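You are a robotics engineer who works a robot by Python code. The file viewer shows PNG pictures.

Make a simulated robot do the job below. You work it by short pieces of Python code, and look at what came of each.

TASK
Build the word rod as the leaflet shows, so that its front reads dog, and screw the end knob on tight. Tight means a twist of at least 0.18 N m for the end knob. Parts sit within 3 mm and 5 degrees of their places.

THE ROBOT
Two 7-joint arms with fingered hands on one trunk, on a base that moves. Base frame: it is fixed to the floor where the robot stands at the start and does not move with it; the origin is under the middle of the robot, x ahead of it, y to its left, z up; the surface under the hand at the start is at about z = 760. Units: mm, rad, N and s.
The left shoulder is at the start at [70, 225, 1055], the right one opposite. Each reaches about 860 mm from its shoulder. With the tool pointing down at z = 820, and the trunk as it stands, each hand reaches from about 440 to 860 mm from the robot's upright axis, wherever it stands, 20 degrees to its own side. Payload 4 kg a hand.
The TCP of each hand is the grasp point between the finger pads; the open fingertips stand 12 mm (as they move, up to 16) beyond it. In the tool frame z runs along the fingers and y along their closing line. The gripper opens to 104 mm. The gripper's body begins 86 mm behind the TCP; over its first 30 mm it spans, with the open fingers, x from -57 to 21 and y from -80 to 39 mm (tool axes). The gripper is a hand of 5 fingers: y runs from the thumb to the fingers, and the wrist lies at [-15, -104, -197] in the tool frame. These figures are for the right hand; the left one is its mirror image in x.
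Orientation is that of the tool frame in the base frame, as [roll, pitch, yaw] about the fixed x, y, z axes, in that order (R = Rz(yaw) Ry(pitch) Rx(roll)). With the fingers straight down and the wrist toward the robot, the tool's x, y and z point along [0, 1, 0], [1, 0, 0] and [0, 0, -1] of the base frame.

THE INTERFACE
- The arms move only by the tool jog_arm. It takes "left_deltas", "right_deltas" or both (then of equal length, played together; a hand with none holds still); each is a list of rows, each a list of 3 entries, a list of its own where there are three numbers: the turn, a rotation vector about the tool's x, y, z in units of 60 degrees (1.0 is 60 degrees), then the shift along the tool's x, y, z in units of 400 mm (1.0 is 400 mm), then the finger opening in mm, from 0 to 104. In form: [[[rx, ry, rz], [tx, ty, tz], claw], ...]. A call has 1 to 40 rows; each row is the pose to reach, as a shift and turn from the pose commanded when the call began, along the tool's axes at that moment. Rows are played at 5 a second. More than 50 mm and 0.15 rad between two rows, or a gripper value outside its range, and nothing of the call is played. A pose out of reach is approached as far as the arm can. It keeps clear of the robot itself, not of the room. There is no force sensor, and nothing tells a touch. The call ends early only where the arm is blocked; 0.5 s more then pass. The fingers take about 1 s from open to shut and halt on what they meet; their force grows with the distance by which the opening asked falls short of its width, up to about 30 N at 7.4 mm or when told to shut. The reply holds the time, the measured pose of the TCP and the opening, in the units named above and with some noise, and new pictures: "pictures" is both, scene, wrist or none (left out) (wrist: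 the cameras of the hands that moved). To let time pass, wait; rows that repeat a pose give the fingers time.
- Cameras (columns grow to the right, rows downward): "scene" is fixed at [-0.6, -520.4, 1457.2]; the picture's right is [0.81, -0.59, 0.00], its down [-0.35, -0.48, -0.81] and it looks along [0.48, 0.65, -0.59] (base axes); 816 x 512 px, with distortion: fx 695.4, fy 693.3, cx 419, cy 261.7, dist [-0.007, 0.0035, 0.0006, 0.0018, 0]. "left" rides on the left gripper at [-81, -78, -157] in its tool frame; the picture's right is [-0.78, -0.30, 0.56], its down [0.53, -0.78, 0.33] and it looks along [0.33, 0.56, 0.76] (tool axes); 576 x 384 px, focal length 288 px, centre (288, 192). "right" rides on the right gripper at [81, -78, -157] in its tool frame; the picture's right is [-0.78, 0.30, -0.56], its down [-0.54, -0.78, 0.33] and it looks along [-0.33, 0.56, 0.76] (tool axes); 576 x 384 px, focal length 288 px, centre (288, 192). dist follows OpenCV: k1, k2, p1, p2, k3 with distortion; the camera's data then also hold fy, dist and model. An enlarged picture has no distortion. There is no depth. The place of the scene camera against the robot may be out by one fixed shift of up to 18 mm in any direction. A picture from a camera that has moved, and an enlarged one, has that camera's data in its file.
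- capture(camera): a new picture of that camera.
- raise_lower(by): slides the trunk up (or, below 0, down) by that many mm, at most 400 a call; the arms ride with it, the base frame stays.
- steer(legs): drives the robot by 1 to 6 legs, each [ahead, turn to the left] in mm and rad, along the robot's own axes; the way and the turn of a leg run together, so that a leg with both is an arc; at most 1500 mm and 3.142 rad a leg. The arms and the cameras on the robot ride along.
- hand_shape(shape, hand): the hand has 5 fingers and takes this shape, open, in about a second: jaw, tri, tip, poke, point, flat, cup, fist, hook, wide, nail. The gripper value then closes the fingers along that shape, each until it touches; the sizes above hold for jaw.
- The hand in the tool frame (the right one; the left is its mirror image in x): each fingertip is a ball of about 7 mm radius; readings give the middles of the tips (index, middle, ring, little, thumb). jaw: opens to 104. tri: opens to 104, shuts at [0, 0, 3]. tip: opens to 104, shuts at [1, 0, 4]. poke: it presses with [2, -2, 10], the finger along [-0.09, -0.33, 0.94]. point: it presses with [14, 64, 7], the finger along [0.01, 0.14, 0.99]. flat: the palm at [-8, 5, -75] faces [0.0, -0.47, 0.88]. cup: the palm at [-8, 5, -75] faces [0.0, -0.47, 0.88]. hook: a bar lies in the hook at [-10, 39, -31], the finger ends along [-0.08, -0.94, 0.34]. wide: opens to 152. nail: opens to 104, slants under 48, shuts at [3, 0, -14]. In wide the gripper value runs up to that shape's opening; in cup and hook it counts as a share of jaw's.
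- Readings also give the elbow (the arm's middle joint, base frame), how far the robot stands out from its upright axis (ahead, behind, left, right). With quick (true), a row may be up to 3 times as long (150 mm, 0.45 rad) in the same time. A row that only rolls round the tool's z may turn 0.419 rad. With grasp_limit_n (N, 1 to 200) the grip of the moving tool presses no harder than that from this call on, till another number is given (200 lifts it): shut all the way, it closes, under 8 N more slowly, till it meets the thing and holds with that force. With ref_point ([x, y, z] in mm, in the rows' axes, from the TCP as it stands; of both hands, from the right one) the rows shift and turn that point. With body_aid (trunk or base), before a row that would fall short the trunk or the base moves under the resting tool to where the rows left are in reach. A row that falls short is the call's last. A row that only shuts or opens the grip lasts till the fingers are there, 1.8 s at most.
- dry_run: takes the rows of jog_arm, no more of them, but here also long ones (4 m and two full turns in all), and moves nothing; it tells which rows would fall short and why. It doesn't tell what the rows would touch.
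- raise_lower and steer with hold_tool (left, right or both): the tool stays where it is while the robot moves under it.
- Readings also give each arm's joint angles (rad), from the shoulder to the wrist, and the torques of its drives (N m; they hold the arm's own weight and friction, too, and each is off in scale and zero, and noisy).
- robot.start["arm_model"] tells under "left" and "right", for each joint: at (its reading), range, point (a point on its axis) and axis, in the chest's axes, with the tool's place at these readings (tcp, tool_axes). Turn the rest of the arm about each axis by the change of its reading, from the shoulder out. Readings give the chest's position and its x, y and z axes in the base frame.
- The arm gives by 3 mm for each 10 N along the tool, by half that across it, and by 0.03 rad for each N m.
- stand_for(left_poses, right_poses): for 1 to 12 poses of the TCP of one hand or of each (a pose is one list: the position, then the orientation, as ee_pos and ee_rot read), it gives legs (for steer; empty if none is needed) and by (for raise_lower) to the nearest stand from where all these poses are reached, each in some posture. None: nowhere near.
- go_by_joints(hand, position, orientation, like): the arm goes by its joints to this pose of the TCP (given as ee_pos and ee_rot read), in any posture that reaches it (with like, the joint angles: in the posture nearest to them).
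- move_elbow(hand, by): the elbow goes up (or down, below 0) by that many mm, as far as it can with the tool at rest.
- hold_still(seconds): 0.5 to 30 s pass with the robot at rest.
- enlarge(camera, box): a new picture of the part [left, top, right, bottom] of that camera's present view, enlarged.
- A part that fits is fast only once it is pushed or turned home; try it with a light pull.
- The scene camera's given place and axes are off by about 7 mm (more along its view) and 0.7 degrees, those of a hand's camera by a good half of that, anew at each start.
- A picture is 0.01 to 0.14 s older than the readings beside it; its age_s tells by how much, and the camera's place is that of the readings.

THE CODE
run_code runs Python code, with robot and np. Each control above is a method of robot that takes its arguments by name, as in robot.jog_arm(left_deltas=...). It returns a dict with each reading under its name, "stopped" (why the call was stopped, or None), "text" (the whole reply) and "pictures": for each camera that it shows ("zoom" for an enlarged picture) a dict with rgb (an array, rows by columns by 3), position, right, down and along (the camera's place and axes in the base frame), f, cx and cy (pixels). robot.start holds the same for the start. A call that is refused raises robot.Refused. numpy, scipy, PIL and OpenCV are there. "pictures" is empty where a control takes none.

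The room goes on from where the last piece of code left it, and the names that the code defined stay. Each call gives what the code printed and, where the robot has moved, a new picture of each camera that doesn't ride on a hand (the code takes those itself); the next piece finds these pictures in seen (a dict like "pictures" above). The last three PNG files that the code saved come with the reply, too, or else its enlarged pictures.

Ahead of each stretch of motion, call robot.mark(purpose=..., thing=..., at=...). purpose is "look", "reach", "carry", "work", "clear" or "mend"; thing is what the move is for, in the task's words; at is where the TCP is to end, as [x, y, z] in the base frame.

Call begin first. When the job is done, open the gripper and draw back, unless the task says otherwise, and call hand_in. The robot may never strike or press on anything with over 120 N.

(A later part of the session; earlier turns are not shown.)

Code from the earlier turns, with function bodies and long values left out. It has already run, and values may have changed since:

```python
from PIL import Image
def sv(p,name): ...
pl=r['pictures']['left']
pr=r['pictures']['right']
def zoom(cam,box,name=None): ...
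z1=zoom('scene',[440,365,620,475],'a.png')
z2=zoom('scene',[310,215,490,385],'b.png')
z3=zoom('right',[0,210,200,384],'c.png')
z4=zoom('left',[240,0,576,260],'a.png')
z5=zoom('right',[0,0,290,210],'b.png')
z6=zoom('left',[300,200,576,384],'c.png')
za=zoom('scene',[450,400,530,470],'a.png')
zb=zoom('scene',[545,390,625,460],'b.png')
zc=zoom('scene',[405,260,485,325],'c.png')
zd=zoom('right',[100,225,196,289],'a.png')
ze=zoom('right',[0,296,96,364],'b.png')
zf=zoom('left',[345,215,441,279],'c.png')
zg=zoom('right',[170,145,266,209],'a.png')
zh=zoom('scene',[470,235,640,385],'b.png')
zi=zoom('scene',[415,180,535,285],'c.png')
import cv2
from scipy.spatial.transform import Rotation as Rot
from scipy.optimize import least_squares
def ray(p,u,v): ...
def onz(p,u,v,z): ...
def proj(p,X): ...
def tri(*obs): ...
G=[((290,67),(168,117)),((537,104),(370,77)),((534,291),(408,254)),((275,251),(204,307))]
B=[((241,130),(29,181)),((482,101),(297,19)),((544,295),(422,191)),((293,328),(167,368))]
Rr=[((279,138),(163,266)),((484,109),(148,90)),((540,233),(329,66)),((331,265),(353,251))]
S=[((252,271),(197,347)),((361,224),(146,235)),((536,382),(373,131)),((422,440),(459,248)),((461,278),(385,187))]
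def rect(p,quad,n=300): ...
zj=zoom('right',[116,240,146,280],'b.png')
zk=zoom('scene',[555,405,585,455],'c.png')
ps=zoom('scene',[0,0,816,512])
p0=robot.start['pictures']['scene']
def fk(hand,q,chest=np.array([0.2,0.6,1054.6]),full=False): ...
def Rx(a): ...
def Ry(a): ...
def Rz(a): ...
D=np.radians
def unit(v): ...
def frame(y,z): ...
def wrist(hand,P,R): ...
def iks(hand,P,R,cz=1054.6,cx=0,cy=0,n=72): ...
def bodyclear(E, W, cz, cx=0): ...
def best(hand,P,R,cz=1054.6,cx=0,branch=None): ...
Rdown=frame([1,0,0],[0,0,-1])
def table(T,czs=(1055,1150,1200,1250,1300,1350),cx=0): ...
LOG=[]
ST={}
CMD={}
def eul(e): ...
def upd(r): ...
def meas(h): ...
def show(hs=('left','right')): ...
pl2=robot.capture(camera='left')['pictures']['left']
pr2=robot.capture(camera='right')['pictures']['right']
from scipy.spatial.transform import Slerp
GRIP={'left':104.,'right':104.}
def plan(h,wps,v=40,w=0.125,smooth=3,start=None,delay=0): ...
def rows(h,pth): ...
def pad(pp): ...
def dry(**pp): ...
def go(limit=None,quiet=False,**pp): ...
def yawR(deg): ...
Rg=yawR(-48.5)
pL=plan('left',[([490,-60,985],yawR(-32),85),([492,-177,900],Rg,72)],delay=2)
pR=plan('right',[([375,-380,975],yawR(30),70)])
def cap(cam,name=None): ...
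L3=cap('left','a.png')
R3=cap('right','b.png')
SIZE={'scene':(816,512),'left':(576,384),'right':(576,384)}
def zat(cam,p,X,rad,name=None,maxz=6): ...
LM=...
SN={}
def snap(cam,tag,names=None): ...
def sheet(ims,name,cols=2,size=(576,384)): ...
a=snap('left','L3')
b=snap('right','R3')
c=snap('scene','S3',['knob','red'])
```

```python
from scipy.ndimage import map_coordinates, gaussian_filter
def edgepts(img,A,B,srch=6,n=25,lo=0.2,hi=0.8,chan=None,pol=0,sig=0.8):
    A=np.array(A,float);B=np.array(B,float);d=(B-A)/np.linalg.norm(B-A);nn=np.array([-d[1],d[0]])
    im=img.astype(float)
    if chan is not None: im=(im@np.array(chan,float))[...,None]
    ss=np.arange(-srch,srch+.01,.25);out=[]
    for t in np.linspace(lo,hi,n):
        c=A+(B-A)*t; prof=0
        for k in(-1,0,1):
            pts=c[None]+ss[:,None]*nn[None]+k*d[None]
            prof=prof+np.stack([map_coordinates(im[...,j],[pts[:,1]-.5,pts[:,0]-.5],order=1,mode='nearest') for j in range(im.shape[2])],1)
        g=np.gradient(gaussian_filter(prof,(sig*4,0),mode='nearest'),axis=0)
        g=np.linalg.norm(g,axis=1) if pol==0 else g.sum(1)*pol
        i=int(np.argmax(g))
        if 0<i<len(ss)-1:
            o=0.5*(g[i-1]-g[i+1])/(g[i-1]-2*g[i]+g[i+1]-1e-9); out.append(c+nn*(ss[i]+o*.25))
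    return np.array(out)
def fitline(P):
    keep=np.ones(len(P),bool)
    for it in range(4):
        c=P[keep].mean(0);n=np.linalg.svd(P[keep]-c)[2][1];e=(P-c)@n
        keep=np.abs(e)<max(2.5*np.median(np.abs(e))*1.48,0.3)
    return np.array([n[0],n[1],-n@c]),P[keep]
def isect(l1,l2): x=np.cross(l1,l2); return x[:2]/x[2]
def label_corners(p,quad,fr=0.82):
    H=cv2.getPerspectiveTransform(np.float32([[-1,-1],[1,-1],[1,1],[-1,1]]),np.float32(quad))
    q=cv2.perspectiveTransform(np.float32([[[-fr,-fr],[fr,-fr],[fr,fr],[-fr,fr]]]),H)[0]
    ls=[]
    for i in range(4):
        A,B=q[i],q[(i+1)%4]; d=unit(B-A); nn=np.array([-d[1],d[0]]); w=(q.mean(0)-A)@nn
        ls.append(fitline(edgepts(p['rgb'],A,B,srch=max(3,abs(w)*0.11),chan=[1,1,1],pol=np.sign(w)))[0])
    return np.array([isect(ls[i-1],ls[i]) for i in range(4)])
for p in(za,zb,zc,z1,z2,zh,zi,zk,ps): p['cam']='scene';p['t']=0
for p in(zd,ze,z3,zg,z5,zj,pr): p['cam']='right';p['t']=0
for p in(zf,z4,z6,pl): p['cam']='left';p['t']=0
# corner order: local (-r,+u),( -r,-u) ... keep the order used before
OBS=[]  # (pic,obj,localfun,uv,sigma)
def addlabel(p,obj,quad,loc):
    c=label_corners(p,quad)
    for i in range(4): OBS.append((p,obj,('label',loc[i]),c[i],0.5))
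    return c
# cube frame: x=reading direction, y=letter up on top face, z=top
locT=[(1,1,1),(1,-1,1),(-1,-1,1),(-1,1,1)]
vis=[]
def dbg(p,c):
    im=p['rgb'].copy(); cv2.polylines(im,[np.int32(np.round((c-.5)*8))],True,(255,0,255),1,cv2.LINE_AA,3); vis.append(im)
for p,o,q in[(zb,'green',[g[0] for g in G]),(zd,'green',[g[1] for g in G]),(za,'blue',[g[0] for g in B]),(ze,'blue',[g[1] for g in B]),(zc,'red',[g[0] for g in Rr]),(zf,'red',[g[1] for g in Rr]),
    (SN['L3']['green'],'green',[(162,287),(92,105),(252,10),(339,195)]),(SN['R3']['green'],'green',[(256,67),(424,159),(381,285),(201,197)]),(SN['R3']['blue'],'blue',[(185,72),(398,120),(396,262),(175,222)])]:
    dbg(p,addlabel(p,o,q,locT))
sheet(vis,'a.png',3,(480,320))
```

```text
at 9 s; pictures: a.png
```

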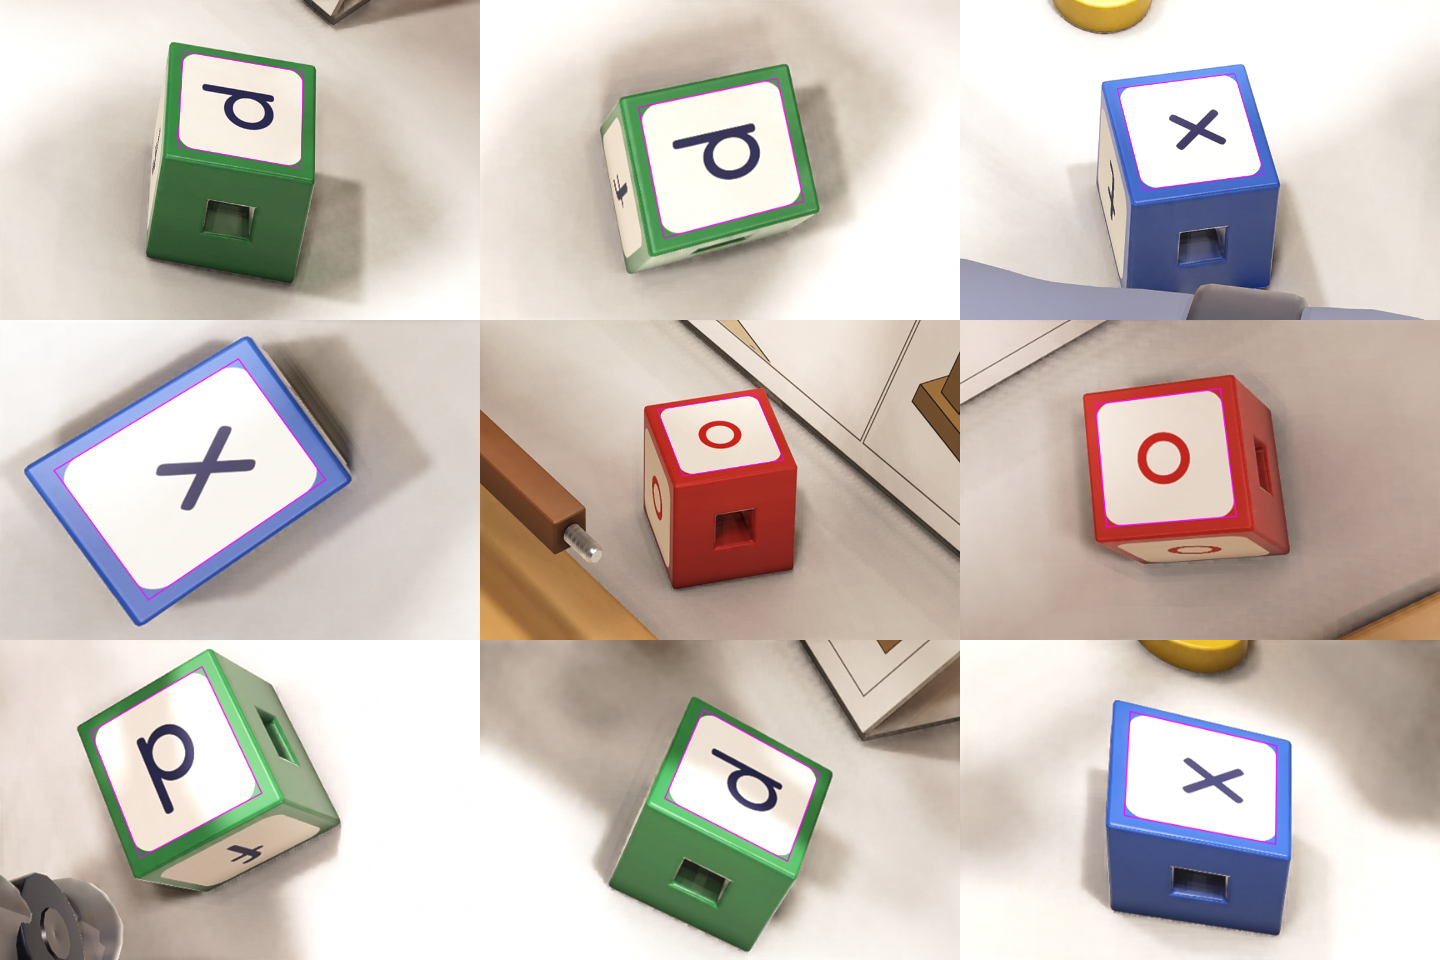

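```python
from scipy.sparse import lil_matrix
PAR={}; PRI={}
def par(k,v,sig=None,mean=None):
    PAR[k]=np.atleast_1d(np.array(v,float))
    if sig is not None: PRI[k]=(PAR[k].copy() if mean is None else np.atleast_1d(np.array(mean,float)),np.broadcast_to(np.array(sig,float),PAR[k].shape).copy())
par('c_scene',np.zeros(6),[10,10,12,.010,.010,.010]); par('c_left',np.zeros(6),[3,3,3,.006,.006,.006]); par('c_right',np.zeros(6),[3,3,3,.006,.006,.006])
par('table',765,20); par('hl',16.4,2); par('hc',20,1.0)
par('green',[492,-177,D(41.5)]); par('blue',[383,-126,D(63)]); par('red',[525,133,D(67)])
def campose(p,PAR=PAR):
    Rc=np.stack([p['right'],p['down'],p['along']],1); U,_,Vt=np.linalg.svd(Rc); Rc=U@Vt
    d=PAR['c_'+p['cam']]; k='n_%s_%s'%(p['cam'],p['t'])
    if k in PAR: d=d+PAR[k]
    return np.array(p['position'])+Rc@d[:3], Rc@Rot.from_rotvec(d[3:]).as_matrix()
def cor(p):
    o,Rc=campose(p); q=dict(p); q.update(position=o,right=Rc[:,0],down=Rc[:,1],along=Rc[:,2]); return q
def objpose(obj,PAR=PAR):
    v=PAR[obj]
    if len(v)==3: return np.array([v[0],v[1],PAR['table'][0]+PAR['hc'][0]]),Rz(v[2])
    return v[:3],Rot.from_rotvec(v[3:]).as_matrix()
def point(obj,loc,PAR=PAR):
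    if loc[0]=='free': return PAR[obj]
    if loc[0]=='fn': return loc[1](PAR)
    P,R=objpose(obj,PAR); hl=PAR['hl'][0];hc=PAR['hc'][0]
    if loc[0]=='label':
        ax=loc[2] if len(loc)>2 else 2
        s=np.full(3,hl); s[ax]=hc; return P+R@(np.array(loc[1])*s)
    if loc[0]=='corner': return P+R@(np.array(loc[1])*(hc-0.35))
def prj(p,X,cp):
    o,Rc=cp; x=(X-o)@Rc; return np.stack([p['cx']+p['f']*x[...,0]/x[...,2],p['cy']+p['f']*x[...,1]/x[...,2]],-1)
EOBS=[]  # (pic,fn->(A,B),pts,sigma,tag)
def solve(verbose=True,fix=()):
    for o in OBS+EOBS:
        p=o[0]
        if p['cam']!='scene':
            k='n_%s_%s'%(p['cam'],p['t'])
            if k not in PAR: par(k,np.zeros(6),[.2,.2,.2,.0005,.0005,.0005])
    keys=[k for k in PAR if k not in fix]; idx=np.cumsum([0]+[len(PAR[k]) for k in keys]); x0=np.concatenate([PAR[k] for k in keys])
    def un(x): d=dict(PAR); d.update({k:x[idx[i]:idx[i+1]] for i,k in enumerate(keys)}); return d
    def res(x,split=False):
        Q=un(x); cps={}; out=[]
        def CP(p):
            k=(p['cam'],p['t'] if p['cam']!='scene' else 0)
            if k not in cps: cps[k]=campose(p,Q)
            return cps[k]
        for p,obj,loc,uv,s in OBS: out.append((prj(p,point(obj,loc,Q),CP(p))-uv)/s)
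        for p,fn,pts,s,tag in EOBS:
            a,b=prj(p,np.array(fn(Q)),CP(p)); d=(b-a)/np.linalg.norm(b-a); out.append(((pts-a)@np.array([-d[1],d[0]]))/s)
        if split: return out
        for k,(m,s) in PRI.items(): out.append((Q[k]-m)/s)
        return np.concatenate(out)
    sol=least_squares(res,x0,loss='soft_l1',f_scale=2,x_scale='jac',max_nfev=40)
    Q=un(sol.x); PAR.update({k:Q[k].copy() for k in keys})
    C=np.linalg.pinv(sol.jac.T@sol.jac); sd=np.sqrt(np.diag(C)); SD={k:sd[idx[i]:idx[i+1]] for i,k in enumerate(keys)}
    rr=res(sol.x,True)
    if verbose:
        print('cost',round(sol.cost,1),'n',len(sol.fun))
        for k in keys:
            if k.startswith('n_'): continue
            v=PAR[k].copy();s=SD[k].copy()
            if len(v)==6: v[3:]=np.degrees(v[3:]); s[3:]=np.degrees(s[3:])
            print(k,v,'+-',s)
        for o,e in zip(OBS+EOBS,rr):
            if np.abs(e).max()>3: print('  big',o[0]['cam'],o[0]['t'],o[1] if isinstance(o[1],str) else o[4],e)
    return SD
def addfree(name,obs,s=1.5):
    if name not in PAR: par(name,tri(*[(cor(p),u,v) for p,u,v in obs])[0])
    for p,u,v in obs: OBS.append((p,name,('free',),np.array([u,v],float),s))
for i,(a,b) in enumerate(S[:4]): addfree('s%d'%i,[(z2,*a),(z6,*b)],1.0)
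for p,o,l,uv in[(zb,'green',(-1,1,-1),(248,409)),(zb,'green',(-1,-1,-1),(498,451)),(zc,'red',(-1,1,-1),(329,428)),(zc,'red',(-1,-1,-1),(533,397)),
   (SN['R3']['green'],'green',(-1,1,-1),(155,296)),(SN['R3']['green'],'green',(-1,-1,-1),(322,375)),(SN['R3']['blue'],'blue',(-1,1,-1),(182,324)),(SN['R3']['blue'],'blue',(-1,-1,-1),(384,354)),(SN['L3']['green'],'green',(-1,1,-1),(409,219))]:
    OBS.append((p,o,('corner',l),np.array(uv,float),2.))
def hc_(q): q=np.array(q,float); return isect(np.cross([*q[0],1],[*q[2],1]),np.cross([*q[1],1],[*q[3],1]))
addfree('spA',[(z3,*hc_([(246,341),(273,333),(274,358),(247,367)])),(SN['L3']['spA'],*hc_([(121,108),(211,73),(263,154),(171,189)])),(SN['R3']['spA'],*hc_([(290,163),(361,196),(327,249),(254,215)]))],1.0)
addfree('spB',[(z1,*hc_([(97,116),(142,110),(151,142),(106,149)])),(SN['R3']['spB'],*hc_([(230,158),(311,181),(313,232),(233,210)]))],1.0)
SD=solve()
```

```text
cost 12.0 n 161
c_scene [ 4.71  3.03 -3.06 -0.12 -0.37 -0.05] +- [2.03 2.81 1.93 0.1  0.12 0.07]
c_left [ 3.13  3.05 -9.2  -0.09  0.19 -0.01] +- [1.86 1.55 2.25 0.22 0.2  0.12]
c_right [ 1.07 -2.1   3.97  0.29  0.1  -0.12] +- [1.66 1.25 2.23 0.09 0.09 0.08]
table [764.21] +- [2.8]
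hl [17.02] +- [0.03]
hc [20.94] +- [0.07]
green [ 498.57 -177.47    0.73] +- [0.64 0.67 0.  ]
blue [ 387.35 -125.52    1.1 ] +- [0.69 0.71 0.  ]
red [518.04 128.36   1.18] +- [0.89 0.8  0.  ]
s0 [385.33 196.67 781.07] +- [1.07 1.18 2.97]
s1 [451.71 197.17 780.21] +- [1.11 1.28 3.03]
s2 [452.36  47.18 780.53] +- [0.95 0.9  2.9 ]
s3 [386.27  46.84 780.58] +- [0.9  0.9  2.87]
spA [ 374.94 -219.46  775.77] +- [0.64 0.7  2.83]
spB [423.31 -44.59 775.65] +- [1.19 1.56 3.28]
at 9 s; pictures: none, as the robot has not moved
```

```python
def patch(p,X,e1,e2,half,res=0.25):
    g=np.arange(-half,half+1e-6,res); U,V=np.meshgrid(g,g)
    uv=prj(p,X+U[...,None]*e1+V[...,None]*e2,campose(p)); H,W=p['rgb'].shape[:2]
    ok=(uv[...,0]>1).all() and (uv[...,1]>1).all() and (uv[...,0]<W-1).all() and (uv[...,1]<H-1).all()
    return cv2.remap(p['rgb'],np.float32(uv[...,0]-.5),np.float32(uv[...,1]-.5),cv2.INTER_CUBIC),ok
def match(name,X,e1,e2,pics,half=10,s=6,thr=0.8,add=True):
    X=np.array(X,float); ref=None; obs=[]; ims=[]
    for p in pics:
        if p is None: continue
        o,Rc=campose(p)
        if (X-o)@Rc[:,2]<30: continue
        if ref is None:
            im,ok=patch(p,X,e1,e2,half)
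            if not ok: continue
            ref=cv2.GaussianBlur(cv2.cvtColor(im,cv2.COLOR_RGB2GRAY),(0,0),1.5); obs.append((p,prj(p,X,(o,Rc)),1)); ims.append(im); continue
        im,ok=patch(p,X,e1,e2,half+s)
        if not ok: continue
        m=cv2.matchTemplate(cv2.GaussianBlur(cv2.cvtColor(im,cv2.COLOR_RGB2GRAY),(0,0),1.5),ref,cv2.TM_CCOEFF_NORMED)
        j,i=np.unravel_index(np.argmax(m),m.shape)
        if m[j,i]<thr or not(0<i<m.shape[1]-1 and 0<j<m.shape[0]-1): continue
        di=.5*(m[j,i-1]-m[j,i+1])/(m[j,i-1]-2*m[j,i]+m[j,i+1]); dj=.5*(m[j-1,i]-m[j+1,i])/(m[j-1,i]-2*m[j,i]+m[j+1,i])
        Y=X+e1*((i+di)*.25-s)+e2*((j+dj)*.25-s); obs.append((p,prj(p,Y,(o,Rc)),m[j,i])); ims.append(patch(p,Y,e1,e2,half)[0])
    if len(obs)>1 and add:
        par(name,X)
        for p,uv,c in obs:
            dz=(X-p['position'])@p['along']; OBS.append((p,name,('free',),uv,max(0.25,0.12*p['f']/dz)))
    return obs,ims
ex,ey,ez=np.eye(3)
Lf,Rf,Sf=SN['L3']['full'],SN['R3']['full'],SN['S3']['full']
vis=[]
for nm,(u,v) in dict(pa=(349,113),pp=(411,108),pmo=(494,102),pho=(368,44),pfo=(429,31),pg=(512,14)).items():
    X=onz(cor(Lf),u,v,776)
    obs,ims=match(nm,X,ex,ey,[zat('left',Lf,X,25),zat('right',Rf,X,25),pr],half=11,s=8,thr=.7); print(nm,X,[(o[0]['cam'],o[0]['t'],round(float(o[2]),2)) for o in obs]); vis+=ims
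A_=tri((cor(p0|{'cam':'scene','t':0}),422,250),(cor(pl),302,256))[0]; B_=tri((cor(p0|{'cam':'scene','t':0}),498,84),(cor(pl),165,122))[0]; C_=tri((cor(zh),600,510),(cor(z5),285,377))[0]
print(A_,B_,C_)
sheet(vis,'a.png',8,(120,120))
```

```text
pa [ 543.03 -351.19  776.  ] [('left', 9.3, 1.0), ('right', 9.3, 0.98), ('right', 0, 0.93)]
pp [ 469.32 -353.07  776.  ] [('left', 9.3, 1.0), ('right', 9.3, 0.98), ('right', 0, 0.91)]
pmo [ 395.34 -354.21  776.  ] [('left', 9.3, 1.0), ('right', 9.3, 1.0)]
pho [ 543.93 -453.72  776.  ] [('left', 9.3, 1.0), ('right', 9.3, 1.0)]
pfo [ 469.76 -454.07  776.  ] [('left', 9.3, 1.0), ('right', 9.3, 1.0)]
pg [ 393.39 -453.56  776.  ] [('left', 9.3, 1.0), ('right', 9.3, 0.96)]
[582.35 276.57 756.81] [ 729.12  270.51 1027.37] [ 572.31 -152.36  788.78]
at 9 s; pictures: a.png
```

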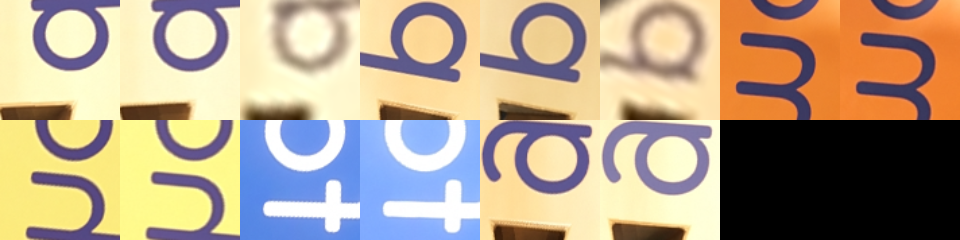

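```python
e1=np.array([0,-1.,0]); e2=-unit([147,0,267]); nL=np.cross(e1,e2); O=np.array([580,0,762.])
def onplane(p,u,v,O,n): o,d=ray(cor(p),u,v); return o+d*((O-o)@n)/(d@n)
vis=[]
for nm,(p,u,v) in dict(l6=(z5,207,81),lfrom=(z5,170,200),labove=(z5,245,247),lknob=(z5,280,322),lk2=(z5,88,195),lsp=(z5,178,66),lblue=(z5,365,200),lgreen=(z5,165,255),
                       l5=(z4,186,189),l2=(z4,123,105),lk7=(z4,215,319),lstand=(z4,285,255),ld=(z4,95,75),lg=(z4,165,22),lred=(z4,162,263),lsp3=(z5,435,92)).items():
    X=onplane(p,u,v,O,nL)
    pics=[zat('scene',Sf,X,30),zh,zi,z4,z5,zat('left',Lf,X,25),zat('right',Rf,X,25)]
    obs,ims=match(nm,X,e1,e2,[p]+[q for q in pics if q is not p],half=11,s=9,thr=.88); print(nm,X,[(o[0]['cam'],o[0]['t'],round(float(o[2]),2)) for o in obs]); vis+=ims
sheet(vis,'a.png',10,(120,120))
PRI['c_left'][1][:3]=[3,3,6]; PRI['c_right'][1][:3]=[3,3,6]
SD=solve()
```

```text
l6 [664.99 -10.72 916.37] [('right', 0, 1.0), ('scene', 9.3, 0.98), ('left', 0, 0.99)]
lfrom [621.99 -19.79 838.27] [('right', 0, 1.0), ('scene', 0, 0.96), ('left', 0, 0.98)]
labove [622.12 -75.15 838.51] [('right', 0, 1.0), ('scene', 0, 0.97), ('left', 0, 0.98), ('left', 9.3, 0.96)]
lknob [ 601.88 -123.11  801.74] [('right', 0, 1.0), ('scene', 0, 0.95), ('left', 0, 0.96), ('right', 9.3, 0.94)]
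lk2 [606.34  25.79 809.85] [('right', 0, 1.0), ('scene', 9.3, 0.99), ('scene', 0, 0.99), ('left', 0, 1.0)]
lsp [663.43   6.5  913.53] [('right', 0, 1.0), ('left', 0, 0.99)]
lblue [ 663.62 -126.3   913.88] [('right', 0, 1.0), ('scene', 9.3, 0.99)]
lgreen [601.31 -31.69 800.71] [('right', 0, 1.0), ('scene', 0, 1.0), ('left', 0, 1.0), ('left', 9.3, 1.0)]
l5 [664.85 122.36 916.12] [('left', 0, 1.0)]
l2 [707.93 120.3  994.36] [('left', 0, 1.0), ('scene', 9.3, 0.98)]
lk7 [599.08 184.25 796.65] [('left', 0, 1.0), ('scene', 9.3, 0.96), ('scene', 0, 0.96), ('scene', 0, 0.96)]
lstand [609.38  86.38 815.36] [('left', 0, 1.0), ('scene', 0, 0.99)]
ld [ 722.71  123.04 1021.2 ] [('left', 0, 1.0), ('scene', 9.3, 0.99)]
lg [ 719.5    58.05 1015.39] [('scene', 9.3, 1.0)]
lred [642.51 186.32 875.54] [('left', 0, 1.0), ('scene', 0, 0.96)]
lsp3 [ 706.32 -125.95  991.43] [('right', 0, 1.0), ('scene', 9.3, 0.99)]
cost 19.0 n 269
c_scene [ 5.15  1.3  -3.87 -0.16 -0.39 -0.02] +- [1.13 2.62 1.99 0.05 0.07 0.06]
c_left [  2.88   3.79 -10.17   0.09   0.06  -0.05] +- [1.77 1.21 2.43 0.09 0.08 0.06]
c_right [ 2.26 -1.35  3.52  0.43  0.02  0.02] +- [1.77 1.22 2.44 0.07 0.07 0.07]
table [764.91] +- [3.15]
hl [17.04] +- [0.02]
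hc [20.96] +- [0.07]
green [ 499.04 -177.29    0.73] +- [0.52 0.55 0.  ]
blue [ 387.75 -125.24    1.1 ] +- [0.48 0.51 0.  ]
red [518.47 128.72   1.18] +- [0.66 0.64 0.  ]
s0 [385.74 197.04 781.87] +- [0.8  0.96 3.3 ]
s1 [452.12 197.56 780.97] +- [0.9  1.08 3.35]
s2 [452.77  47.55 781.23] +- [0.73 0.73 3.25]
s3 [386.68  47.26 781.28] +- [0.65 0.68 3.22]
spA [ 375.26 -219.32  776.43] +- [0.49 0.52 3.17]
spB [423.5  -44.48 777.02] +- [0.93 1.32 3.5 ]
pa [ 538.22 -345.83  786.04] +- [0.61 0.61 3.16]
pp [ 466.54 -347.41  786.16] +- [0.56 0.57 3.15]
pmo [ 394.73 -348.28  786.13] +- [0.53 0.54 3.15]
pho [ 539.32 -445.75  785.94] +- [0.69 0.66 3.17]
pfo [ 467.11 -445.82  785.96] +- [0.63 0.62 3.17]
pg [ 392.93 -445.52  785.51] +- [0.59 0.59 3.16]
l6 [663.21 -11.92 920.77] +- [0.73 0.67 3.15]
lfrom [619.54 -21.3  845.13] +- [0.67 0.65 3.15]
labove [619.55 -76.03 845.36] +- [0.65 0.64 3.15]
lknob [ 599.07 -123.32  810.2 ] +- [0.62 0.62 3.15]
lk2 [603.89  23.59 817.78] +- [0.68 0.66 3.16]
lsp [661.71   5.22 917.94] +- [0.77 0.68 3.17]
lblue [ 661.52 -126.64  918.31] +- [0.75 0.69 3.15]
lgreen [598.58 -33.23 809.09] +- [0.65 0.64 3.16]
l2 [707.09 120.43 996.2 ] +- [0.97 0.8  3.16]
lk7 [596.4  182.7  804.02] +- [0.81 0.83 3.17]
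lstand [606.55  86.37 822.17] +- [0.74 0.71 3.16]
ld [ 722.11  123.2  1022.79] +- [1.01 0.82 3.16]
lred [640.33 185.5  879.84] +- [0.89 0.86 3.17]
lsp3 [ 705.73 -126.41  993.69] +- [0.87 0.73 3.15]
at 9 s; pictures: a.png
```

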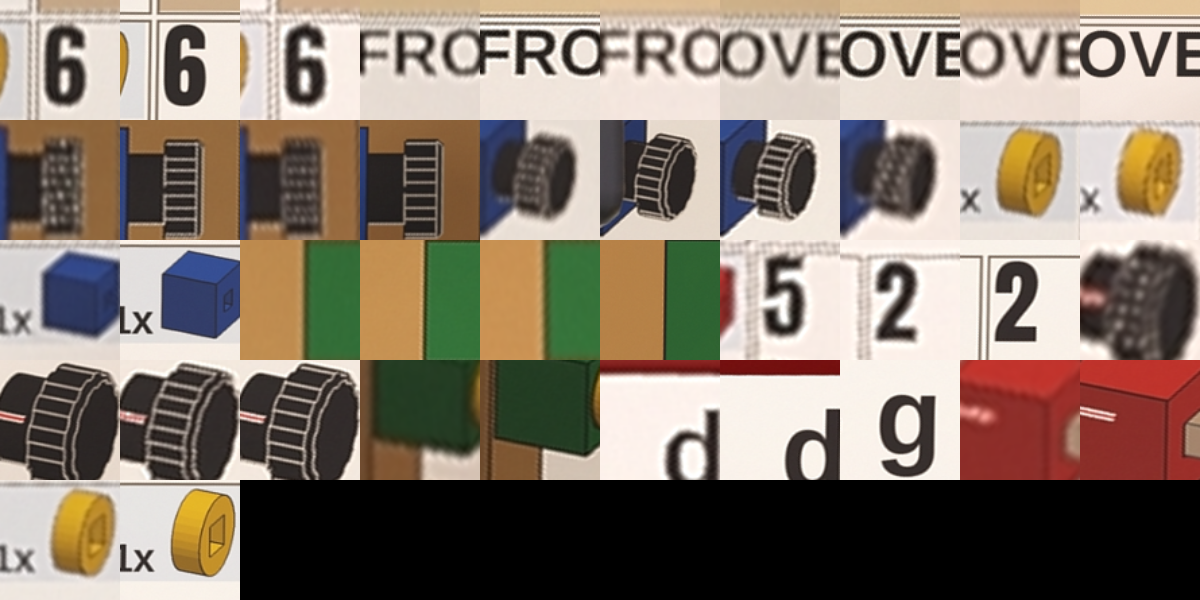

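```python
OBS[:]=[o for o in OBS if o[1]!='lgreen']; PAR.pop('lgreen')
MP={'left':[],'right':[]}
def mount(h,p,rd=None):
    P,R=meas(h) if rd is None else (np.array(rd[h+'_ee_pos']),eul(rd[h+'_ee_rot']))
    Rc=np.stack([p['right'],p['down'],p['along']],1); MP[h].append((R.T@(p['position']-P),R.T@Rc))
mount('left',pl,robot.start);mount('right',pr,robot.start);mount('left',pl2,LOG[3]);mount('right',pr2,LOG[3]);mount('left',L3);mount('right',R3)
def hpose(h,p):
    m=np.mean([a for a,b in MP[h]],0); Rm=Rot.from_matrix([b for a,b in MP[h]]).mean().as_matrix()
    Rc=np.stack([p['right'],p['down'],p['along']],1); R=Rot.from_matrix(Rc@Rm.T).as_matrix(); return p['position']-R@m,R
for h in MP: print(np.array([a for a,b in MP[h]]))
print(hpose('left',L3)[0])
gy=np.degrees(PAR['green'][2]); Rg=yawR(gy-90); print(gy)
Pg=np.array([*PAR['green'][:2],788.5])+Rg[:,0]*1.5
robot.mark(purpose='reach',thing='green cube (d)',at=Pg.round().tolist())
pL=plan('left',[(Pg+[0,0,55],Rg,70,35),(Pg+[0.5,-0.3,1],Rg,68,20)])
r=go(left=pL)
a=snap('left','L4',['green','spA']); mount('left',a['full']); print(hpose('left',a['full'])[0],Pg)
b=snap('right','R4',['green'])
sheet([a['full'],a['green'],b['full'],b['green']],'a.png')
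```

```text
[[ -81.02  -79.05 -159.01]
 [ -81.23  -79.05 -157.71]
 [ -81.23  -78.02 -158.28]]
[[  81.49  -79.66 -157.87]
 [  82.09  -78.36 -156.17]
 [  82.43  -78.94 -158.16]]
[ 491.11 -176.74  897.59]
41.687191970802076
["left joints allow a turn about the tool's z of: [0.349, -0.698]"]
left [ 500.4 -177.4  787.4] w 67.3  err [-0.26 -0.8  -2.1 ] [ 0.23  0.05 -0.15] deg 
  q [ 0.86 -0.07 -1.52  1.04  0.58 -0.73  0.52] elb [319.9, 180.5, 1079.4] 
  tq [16.22, -6.33, 7.27, 4.78, -0.17, 0.82, 0.13]
t 11.3 chest [0.3, 0.2, 1289.8]
[ 499.65 -176.64  788.58] [ 500.16 -176.3   788.5 ]
at 11 s; pictures: scene, a.png
```

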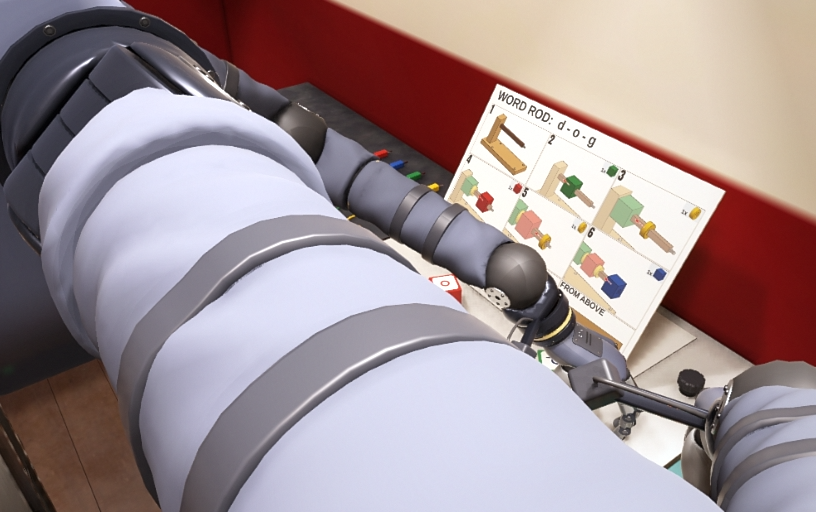

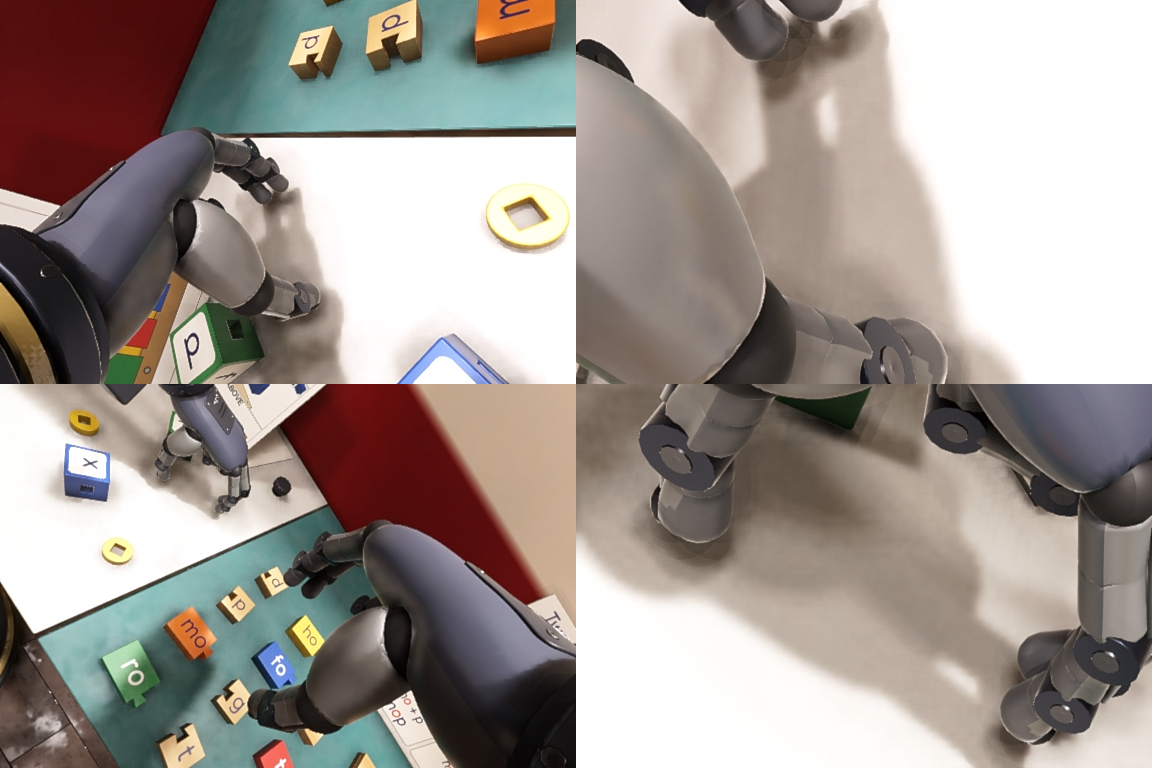

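```python
print(r['text'])
Lf4=a['full']; Rf4=b['full']
g1=zoom('left',[150,284,300,384],'a.png'); g1['cam']='left'; g1['t']=ST['time_s']
g2=zoom('right',[130,0,340,140],'b.png'); g2['cam']='right'; g2['t']=ST['time_s']
g3=zoom('scene',[500,300,700,450],'c.png'); g3['cam']='scene'; g3['t']=ST['time_s']
```

```text
time_s: 11.3
left_ee_pos: [500.4, -177.4, 787.4]
left_ee_rot: [-3.138, -0.002, 0.725]
left_gripper_width: 67.3
left_shape: tri
left_fingertips: [[-8.8, 41.1, 3.8], [9.3, 40.6, 3.5], [25.0, -7.1, -54.6], [36.4, -8.0, -62.1], [0.7, -43.0, 3.3]]
left_joint angles: [0.859, -0.073, -1.52, 1.045, 0.578, -0.728, 0.518]
left_joint torques: [16.22, -6.33, 7.27, 4.78, -0.17, 0.82, 0.13]
left_elbow: [319.9, 180.5, 1079.4]
right_ee_pos: [375.8, -380.8, 976.0]
right_ee_rot: [3.14, 0.0, 2.09]
right_gripper_width: 70.5
right_shape: tri
right_fingertips: [[7.4, 41.1, 3.5], [-8.1, 42.3, 2.8], [-24.9, -7.7, -55.2], [-36.5, -8.0, -61.8], [0.6, -43.7, 2.7]]
right_joint angles: [0.688, 1.768, -1.222, 2.175, 1.447, -0.408, -0.08]
right_joint torques: [6.22, 14.08, 5.16, 1.78, 0.0, 0.76, 0.01]
right_elbow: [47.5, -551.8, 1330.5]
left joints allow a turn about the tool's z of: [0.349, -0.698]
trunk travel left (down, up): [-785.0, 155.0]
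robot x, y, heading: [-1.6, -1.4, -0.002]
stands out: [563.0, 270.0, 308.0, 619.0]
chest position: [0.3, 0.2, 1289.8]
chest axes: [[1.0, 0.0, -0.0001], [0.0, 1.0, 0.0002], [0.0001, -0.0002, 1.0]]
at 11 s; pictures: a.png, b.png, c.png
```

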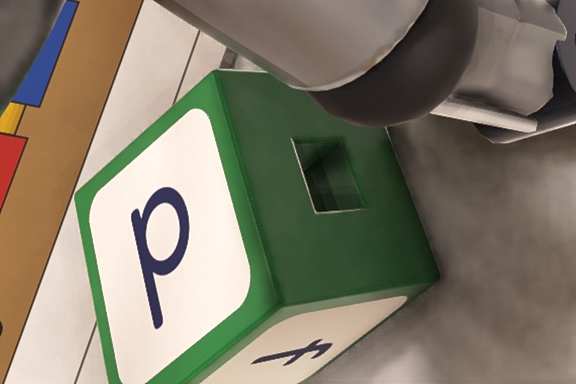

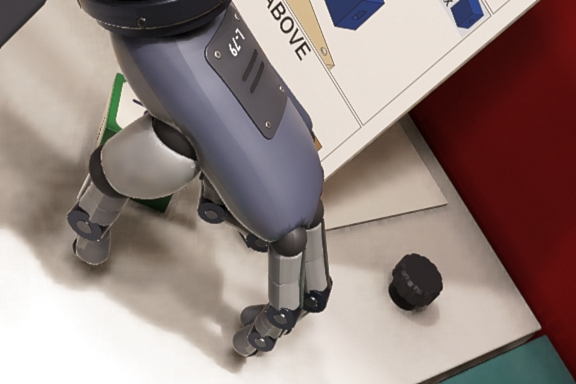

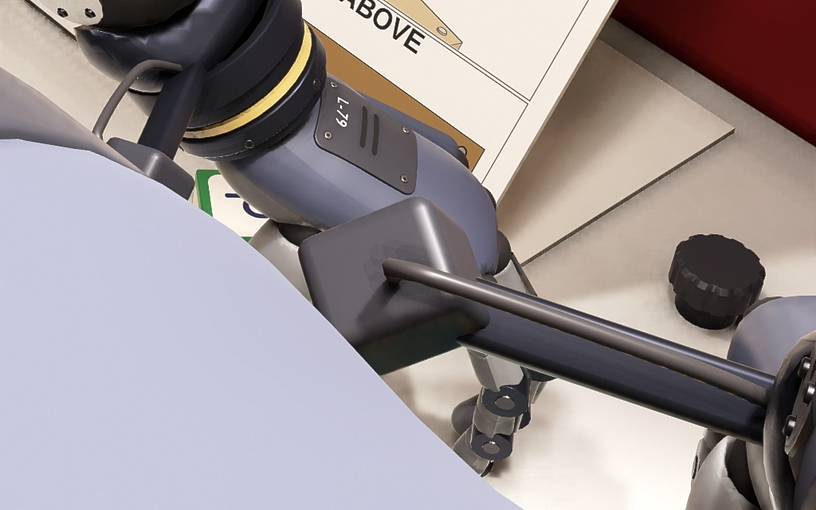

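```python
def pnp(p,loc,uv):
    q=cor(p); K=np.array([[p['f'],0,p['cx']],[0,p['f'],p['cy']],[0,0,1]])
    ok,rv,tv=cv2.solvePnP(np.array(loc,float),np.array(uv,float),K,None,flags=cv2.SOLVEPNP_SQPNP)
    rv,tv=cv2.solvePnPRefineLM(np.array(loc,float),np.array(uv,float),K,None,rv,tv)
    o,Rc=campose(p); P=o+Rc@tv[:,0]; R=Rc@cv2.Rodrigues(rv)[0]
    return P,R,prj(p,P+np.array(loc)@R.T,(o,Rc))-np.array(uv)
loc=np.array([(1,-1,1),(-1,-1,1),(-1,1,1),(-1,1,-1)])*20.65
P,R,e=pnp(g1,loc,[(75,196),(216,70),(279,305),(441,277)]); print(P,Rot.from_matrix(R).as_euler('xyz',degrees=True),e)
print([onz(cor(g1),u,v,806.5) for u,v in[(75,196),(216,70),(279,305)]],onz(cor(g1),441,277,765))
print(onz(cor(g2),121,73,806.5),onz(cor(g2),166,212,765),onz(cor(g3),197,170,806.5))
Ph,Rh=hpose('left',Lf4); print('in tool',Rh.T@(P-Ph))
print(np.array([p[0] for p in pL]),[round(p[2],1) for p in pL])
print(np.array([np.r_[x[0],x[1]] for x in rows('left',pL)]))
```

```text
[534.17 -88.   784.23] [ 0.13  0.32 51.7 ] [[ 0.35 -0.91]
 [-1.72  0.63]
 [ 1.03 -0.57]
 [ 0.2   0.91]]
[array([561.03, -85.36, 806.5 ]), array([ 535.62, -117.71,  806.5 ]), array([504.18, -91.93, 806.5 ])] [504.3  -92.09 765.  ]
[532.67 -61.4  806.5 ] [ 540.08 -117.45  765.  ] [530.6 -61.  806.5]
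in tool [ 84.59 -43.48   4.57]
[[ 492.83 -176.93  894.23]
 [ 494.96 -176.75  879.34]
 [ 497.51 -176.55  858.  ]
 [ 499.61 -176.43  834.79]
 [ 500.42 -176.45  815.49]
 [ 500.55 -176.53  801.49]
 [ 500.63 -176.58  792.83]
 [ 500.66 -176.6   789.5 ]] [71.8, 71.3, 70.5, 69.7, 69.0, 68.4, 68.1, 68.0]
[[ 0.    0.    0.   -0.02 -0.01 -0.26]
 [ 0.    0.    0.   -0.01 -0.01 -0.22]
 [ 0.    0.    0.   -0.01 -0.01 -0.17]
 [ 0.    0.    0.   -0.   -0.   -0.11]
 [ 0.    0.    0.   -0.   -0.   -0.06]
 [ 0.    0.    0.   -0.   -0.   -0.03]
 [ 0.    0.    0.   -0.   -0.   -0.01]
 [ 0.    0.    0.    0.    0.    0.  ]]
at 11 s; pictures: none, as the robot has not moved
```

```python
g4=zoom('right',[150,30,270,140],'a.png'); g4['cam']='right'; g4['t']=ST['time_s']
def intool(p,u,v,Ph,Rh,ax,val):
    o,d=ray(cor(p),u,v); o=Rh.T@(o-Ph); d=Rh.T@d; return o+d*(val-o[ax])/d[ax]
for nm,(u,v),x in[('ringA',(211,212),19),('ringB',(258,240),19),('thumbIP',(86,226),-9),('thumbtip',(92,249),0),('idxtip',(247,342),-8),('idxDIP',(270,344),-16),('idxPIP',(281,319),-16),('midPIP',(314,299),1),('midtip',(250,318),9)]:
    print(nm,intool(g2,u,v,Ph,Rh,0,x))
sv(pl2,'b.png')
Image.fromarray(cv2.resize(seen['scene']['rgb'][0:200,330:530],(800,800),interpolation=cv2.INTER_CUBIC)).save('b.png')
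g5=zoom('right',[240,130,400,250],'c.png')
```

```text
ringA [ 19.    -0.37 -43.96]
ringB [ 19.    24.84 -43.37]
thumbIP [ -9.   -46.66 -24.12]
thumbtip [  0.   -41.6   -0.46]
idxtip [-8.   43.52 -0.54]
idxDIP [-16.    51.63 -17.63]
idxPIP [-16.    48.33 -38.88]
midPIP [  1.    59.96 -44.86]
midtip [ 9.   41.34  0.83]
at 11 s; pictures: a.png, b.png, c.png
```

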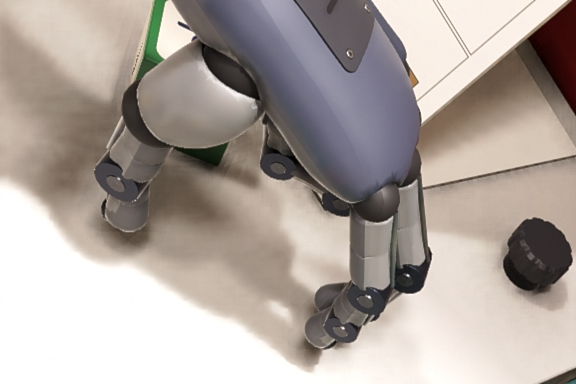

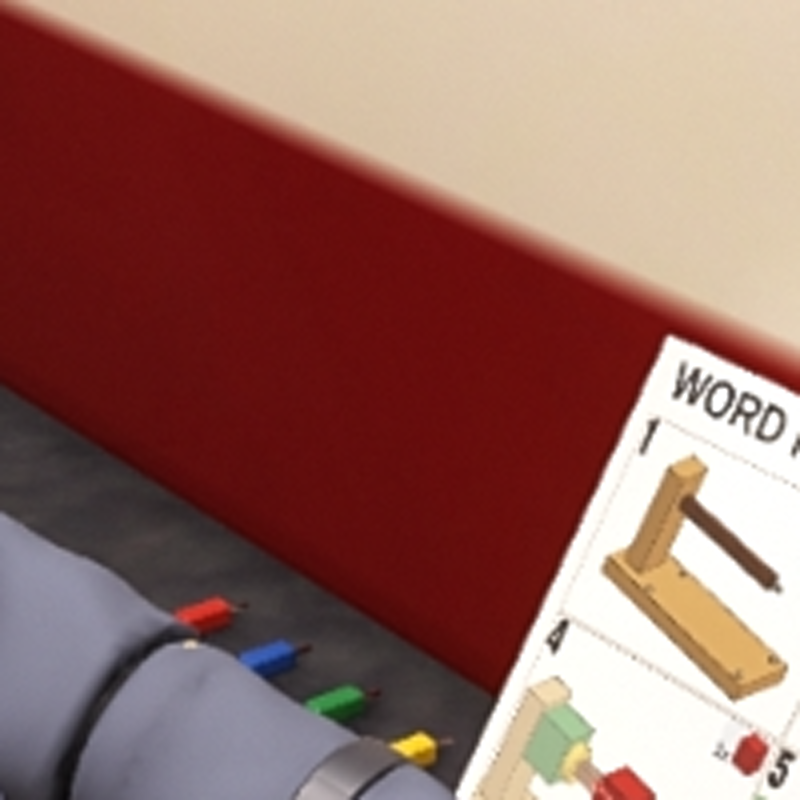

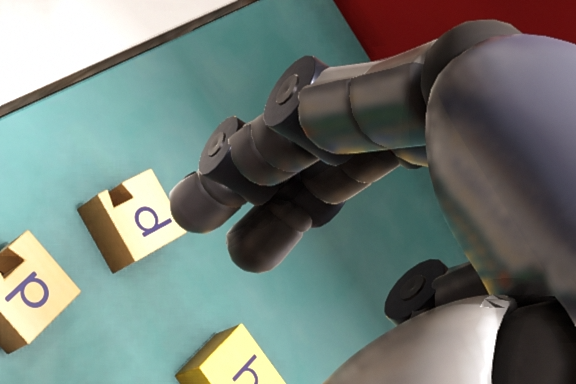

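```python
h1=zoom('left',[410,320,530,384],'a.png'); h1['cam']='left'; h1['t']=ST['time_s']
def cubepts(P,R,h=21): return np.array([P+R@(np.array([i,j,k])*h) for i in(-1,1) for j in(-1,1) for k in(-1,1)])
EDG=[(a,b) for a in range(8) for b in range(a) if bin(a^b).count('1')==1]
def draw(p,segs,im=None,col=(255,0,255)):
    im=p['rgb'].copy() if im is None else im; cp=campose(p)
    for A,B in segs:
        a,b=prj(p,np.array([A,B],float),cp)
        if np.abs([a,b]).max()<1e5: cv2.line(im,tuple(np.int32(np.round((a-.5)*8))),tuple(np.int32(np.round((b-.5)*8))),col,1,cv2.LINE_AA,3)
    return im
def cubesegs(P,R,h=21): c=cubepts(P,R,h); return [(c[a],c[b]) for a,b in EDG]
def facerect(p,P,R,nrm,up,n=300):
    nrm=R@np.array(nrm,float);up=R@np.array(up,float);rt=np.cross(up,nrm)
    return cv2.resize(patch(p,P+nrm*21,rt,-up,24,0.16)[0],(n,n))
Pb,Rb=objpose('blue')
bb=snap('right','R4',['blue','spA','spB','knob'])
sheet([draw(h1,cubesegs(Pb,Rb)),cv2.copyMakeBorder(facerect(h1,Pb,Rb,[0,-1,0],[0,0,1],384),0,0,96,96,cv2.BORDER_CONSTANT),draw(bb['blue'],cubesegs(Pb,Rb)),draw(Lf4,cubesegs(*objpose('green'))+cubesegs(P,R))],'b.png')
```

```text
at 11 s; pictures: a.png, b.png
```

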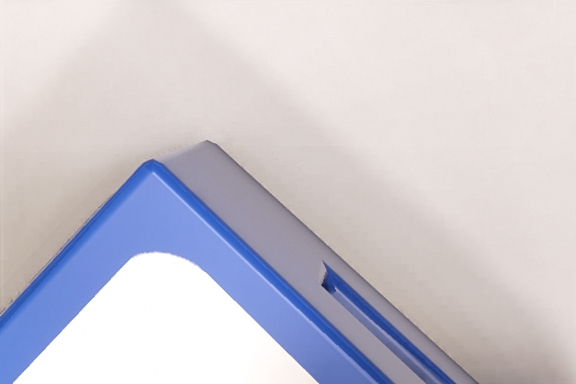

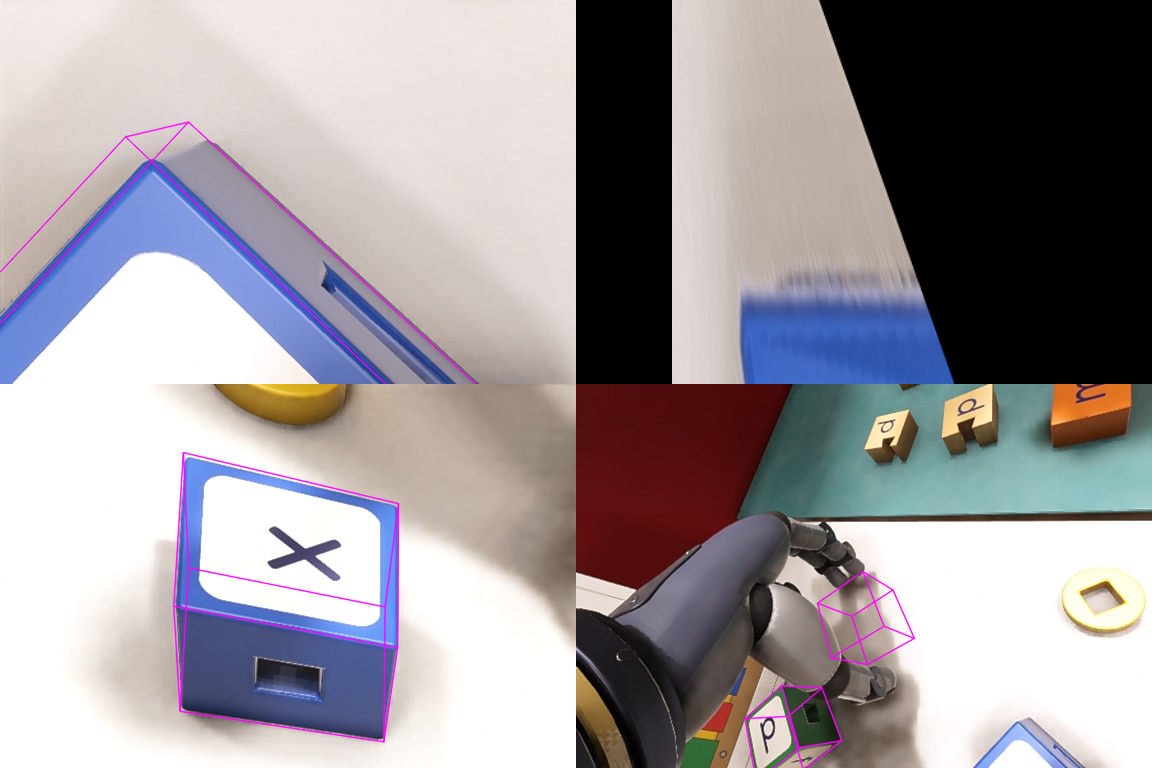

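```python
Pg2,Rg2=P.copy(),R.copy()
KEEP={}
for nm in('pa','pp'):
    KEEP[nm+'L4']=zat('left',Lf4,PAR[nm],22)
_plan=plan
def plan(h,wps,**kw):
    pth=_plan(h,wps,**kw); g=GRIP[h] ; out=[]; gend=pth[-1][2]
    for P,R,gg in pth:
        if abs(gg-g)>=4:
            g=gg if abs(gend-gg)>=4 else gend
        out.append((P,R,g))
    if abs(g-gend)>1e-6 and abs(g-gend)>=3: out[-1]=(out[-1][0],out[-1][1],gend)
    return out
Rg=yawR(51.7-90); Pg=np.array([Pg2[0],Pg2[1],789.5])+Rg[:,0]*1.0
robot.mark(purpose='mend',thing='green cube (d)',at=Pg.round().tolist())
P0=CMD['left'][0]
pL=plan('left',[(P0+[0,0,52],None,68,30),(Pg+[0,0,54],Rg,61,35)],smooth=2)
print(np.array([np.r_[p[0],p[2]] for p in pL]))
r=go(left=pL)
LM['green']=([534,-88,790],34)
a=snap('left','L5',['green','spA','blue']); mount('left',a['full'])
sheet([draw(a['full'],cubesegs(Pg2,Rg2)),draw(a['green'],cubesegs(Pg2,Rg2))],'a.png')
```

```text
[[ 500.66 -176.6   796.72   68.  ]
 [ 500.72 -176.46  816.18   68.  ]
 [ 504.03 -167.79  835.22   68.  ]
 [ 512.49 -145.63  842.19   68.  ]
 [ 523.64 -116.42  842.85   61.  ]
 [ 531.79  -95.08  843.32   61.  ]
 [ 534.79  -87.21  843.5    61.  ]]
["left joints allow a turn about the tool's z of: [1.396, -1.222]"]
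left [534.3 -88.4 841. ] w 59.9  err [-0.49 -1.19 -2.5 ] [-0.04  0.22 -0.02] deg 
  q [ 0.9   0.18 -1.43  1.37  0.55 -0.9   0.66] elb [325.9, 267.1, 1089.9] 
  tq [17.36, -3.61, 8.16, 4.68, -0.18, 0.61, 0.15]
t 13.1 chest [1.0, -0.2, 1290.0]
at 13 s; pictures: scene, a.png
```

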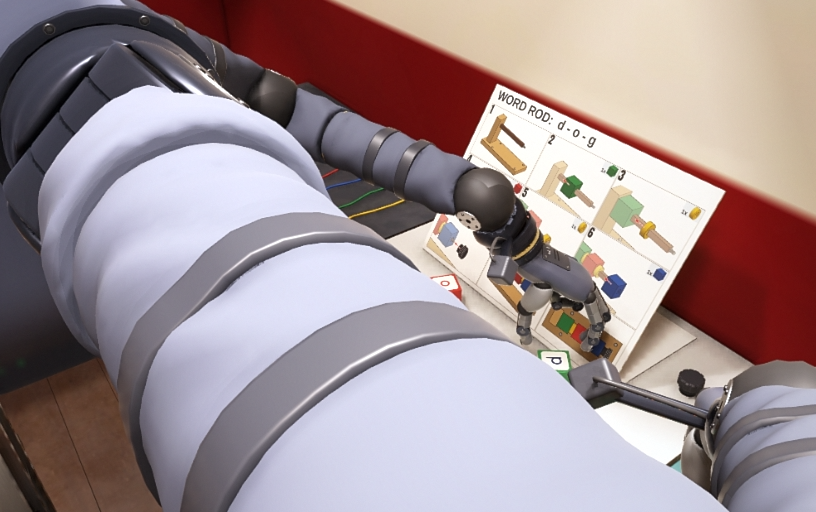

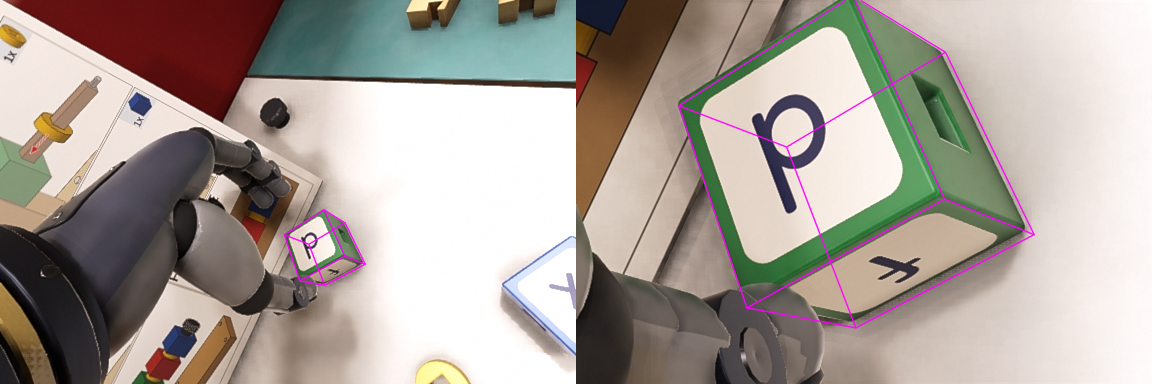

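```python
h2=zoom('left',[480,270,576,370],'a.png'); h2['cam']='left'; h2['t']=ST['time_s']
Image.fromarray(facerect(h2,Pb,Rb,[0,-1,0],[0,0,1],384)).save('b.png')
KEEP['h2']=h2; KEEP['knobL5']=zat('left',a['full'],[660,-205,785],25); KEEP['greenS5']=zat('scene',SN['S3']['full'],Pg2,36)
c=label_corners(a['green'],[(172,290),(105,103),(277,-3),(368,194)]); print(c)
P,R,e=pnp(a['green'],np.array(locT)*[17.04,17.04,20.96],c); print(P,Rot.from_matrix(R).as_euler('xyz',degrees=True),e)
print(np.mean([onz(cor(a['green']),u,v,PAR['table'][0]+41.9) for u,v in c],0))
par('green2',[534,-88,D(51.7)])
for i in range(4): OBS.append((a['green'],'green2',('label',locT[i]),c[i],0.5))
```

```text
[[175.48 272.59]
 [118.38 107.98]
 [262.44  17.98]
 [335.31 183.23]]
[534.45 -88.44 786.43] [ 0.07 -0.17 51.82] [[ 0. -0.]
 [-0.  0.]
 [ 0. -0.]
 [-0.  0.]]
[534.79 -88.47 806.81]
at 13 s; pictures: a.png, b.png
```

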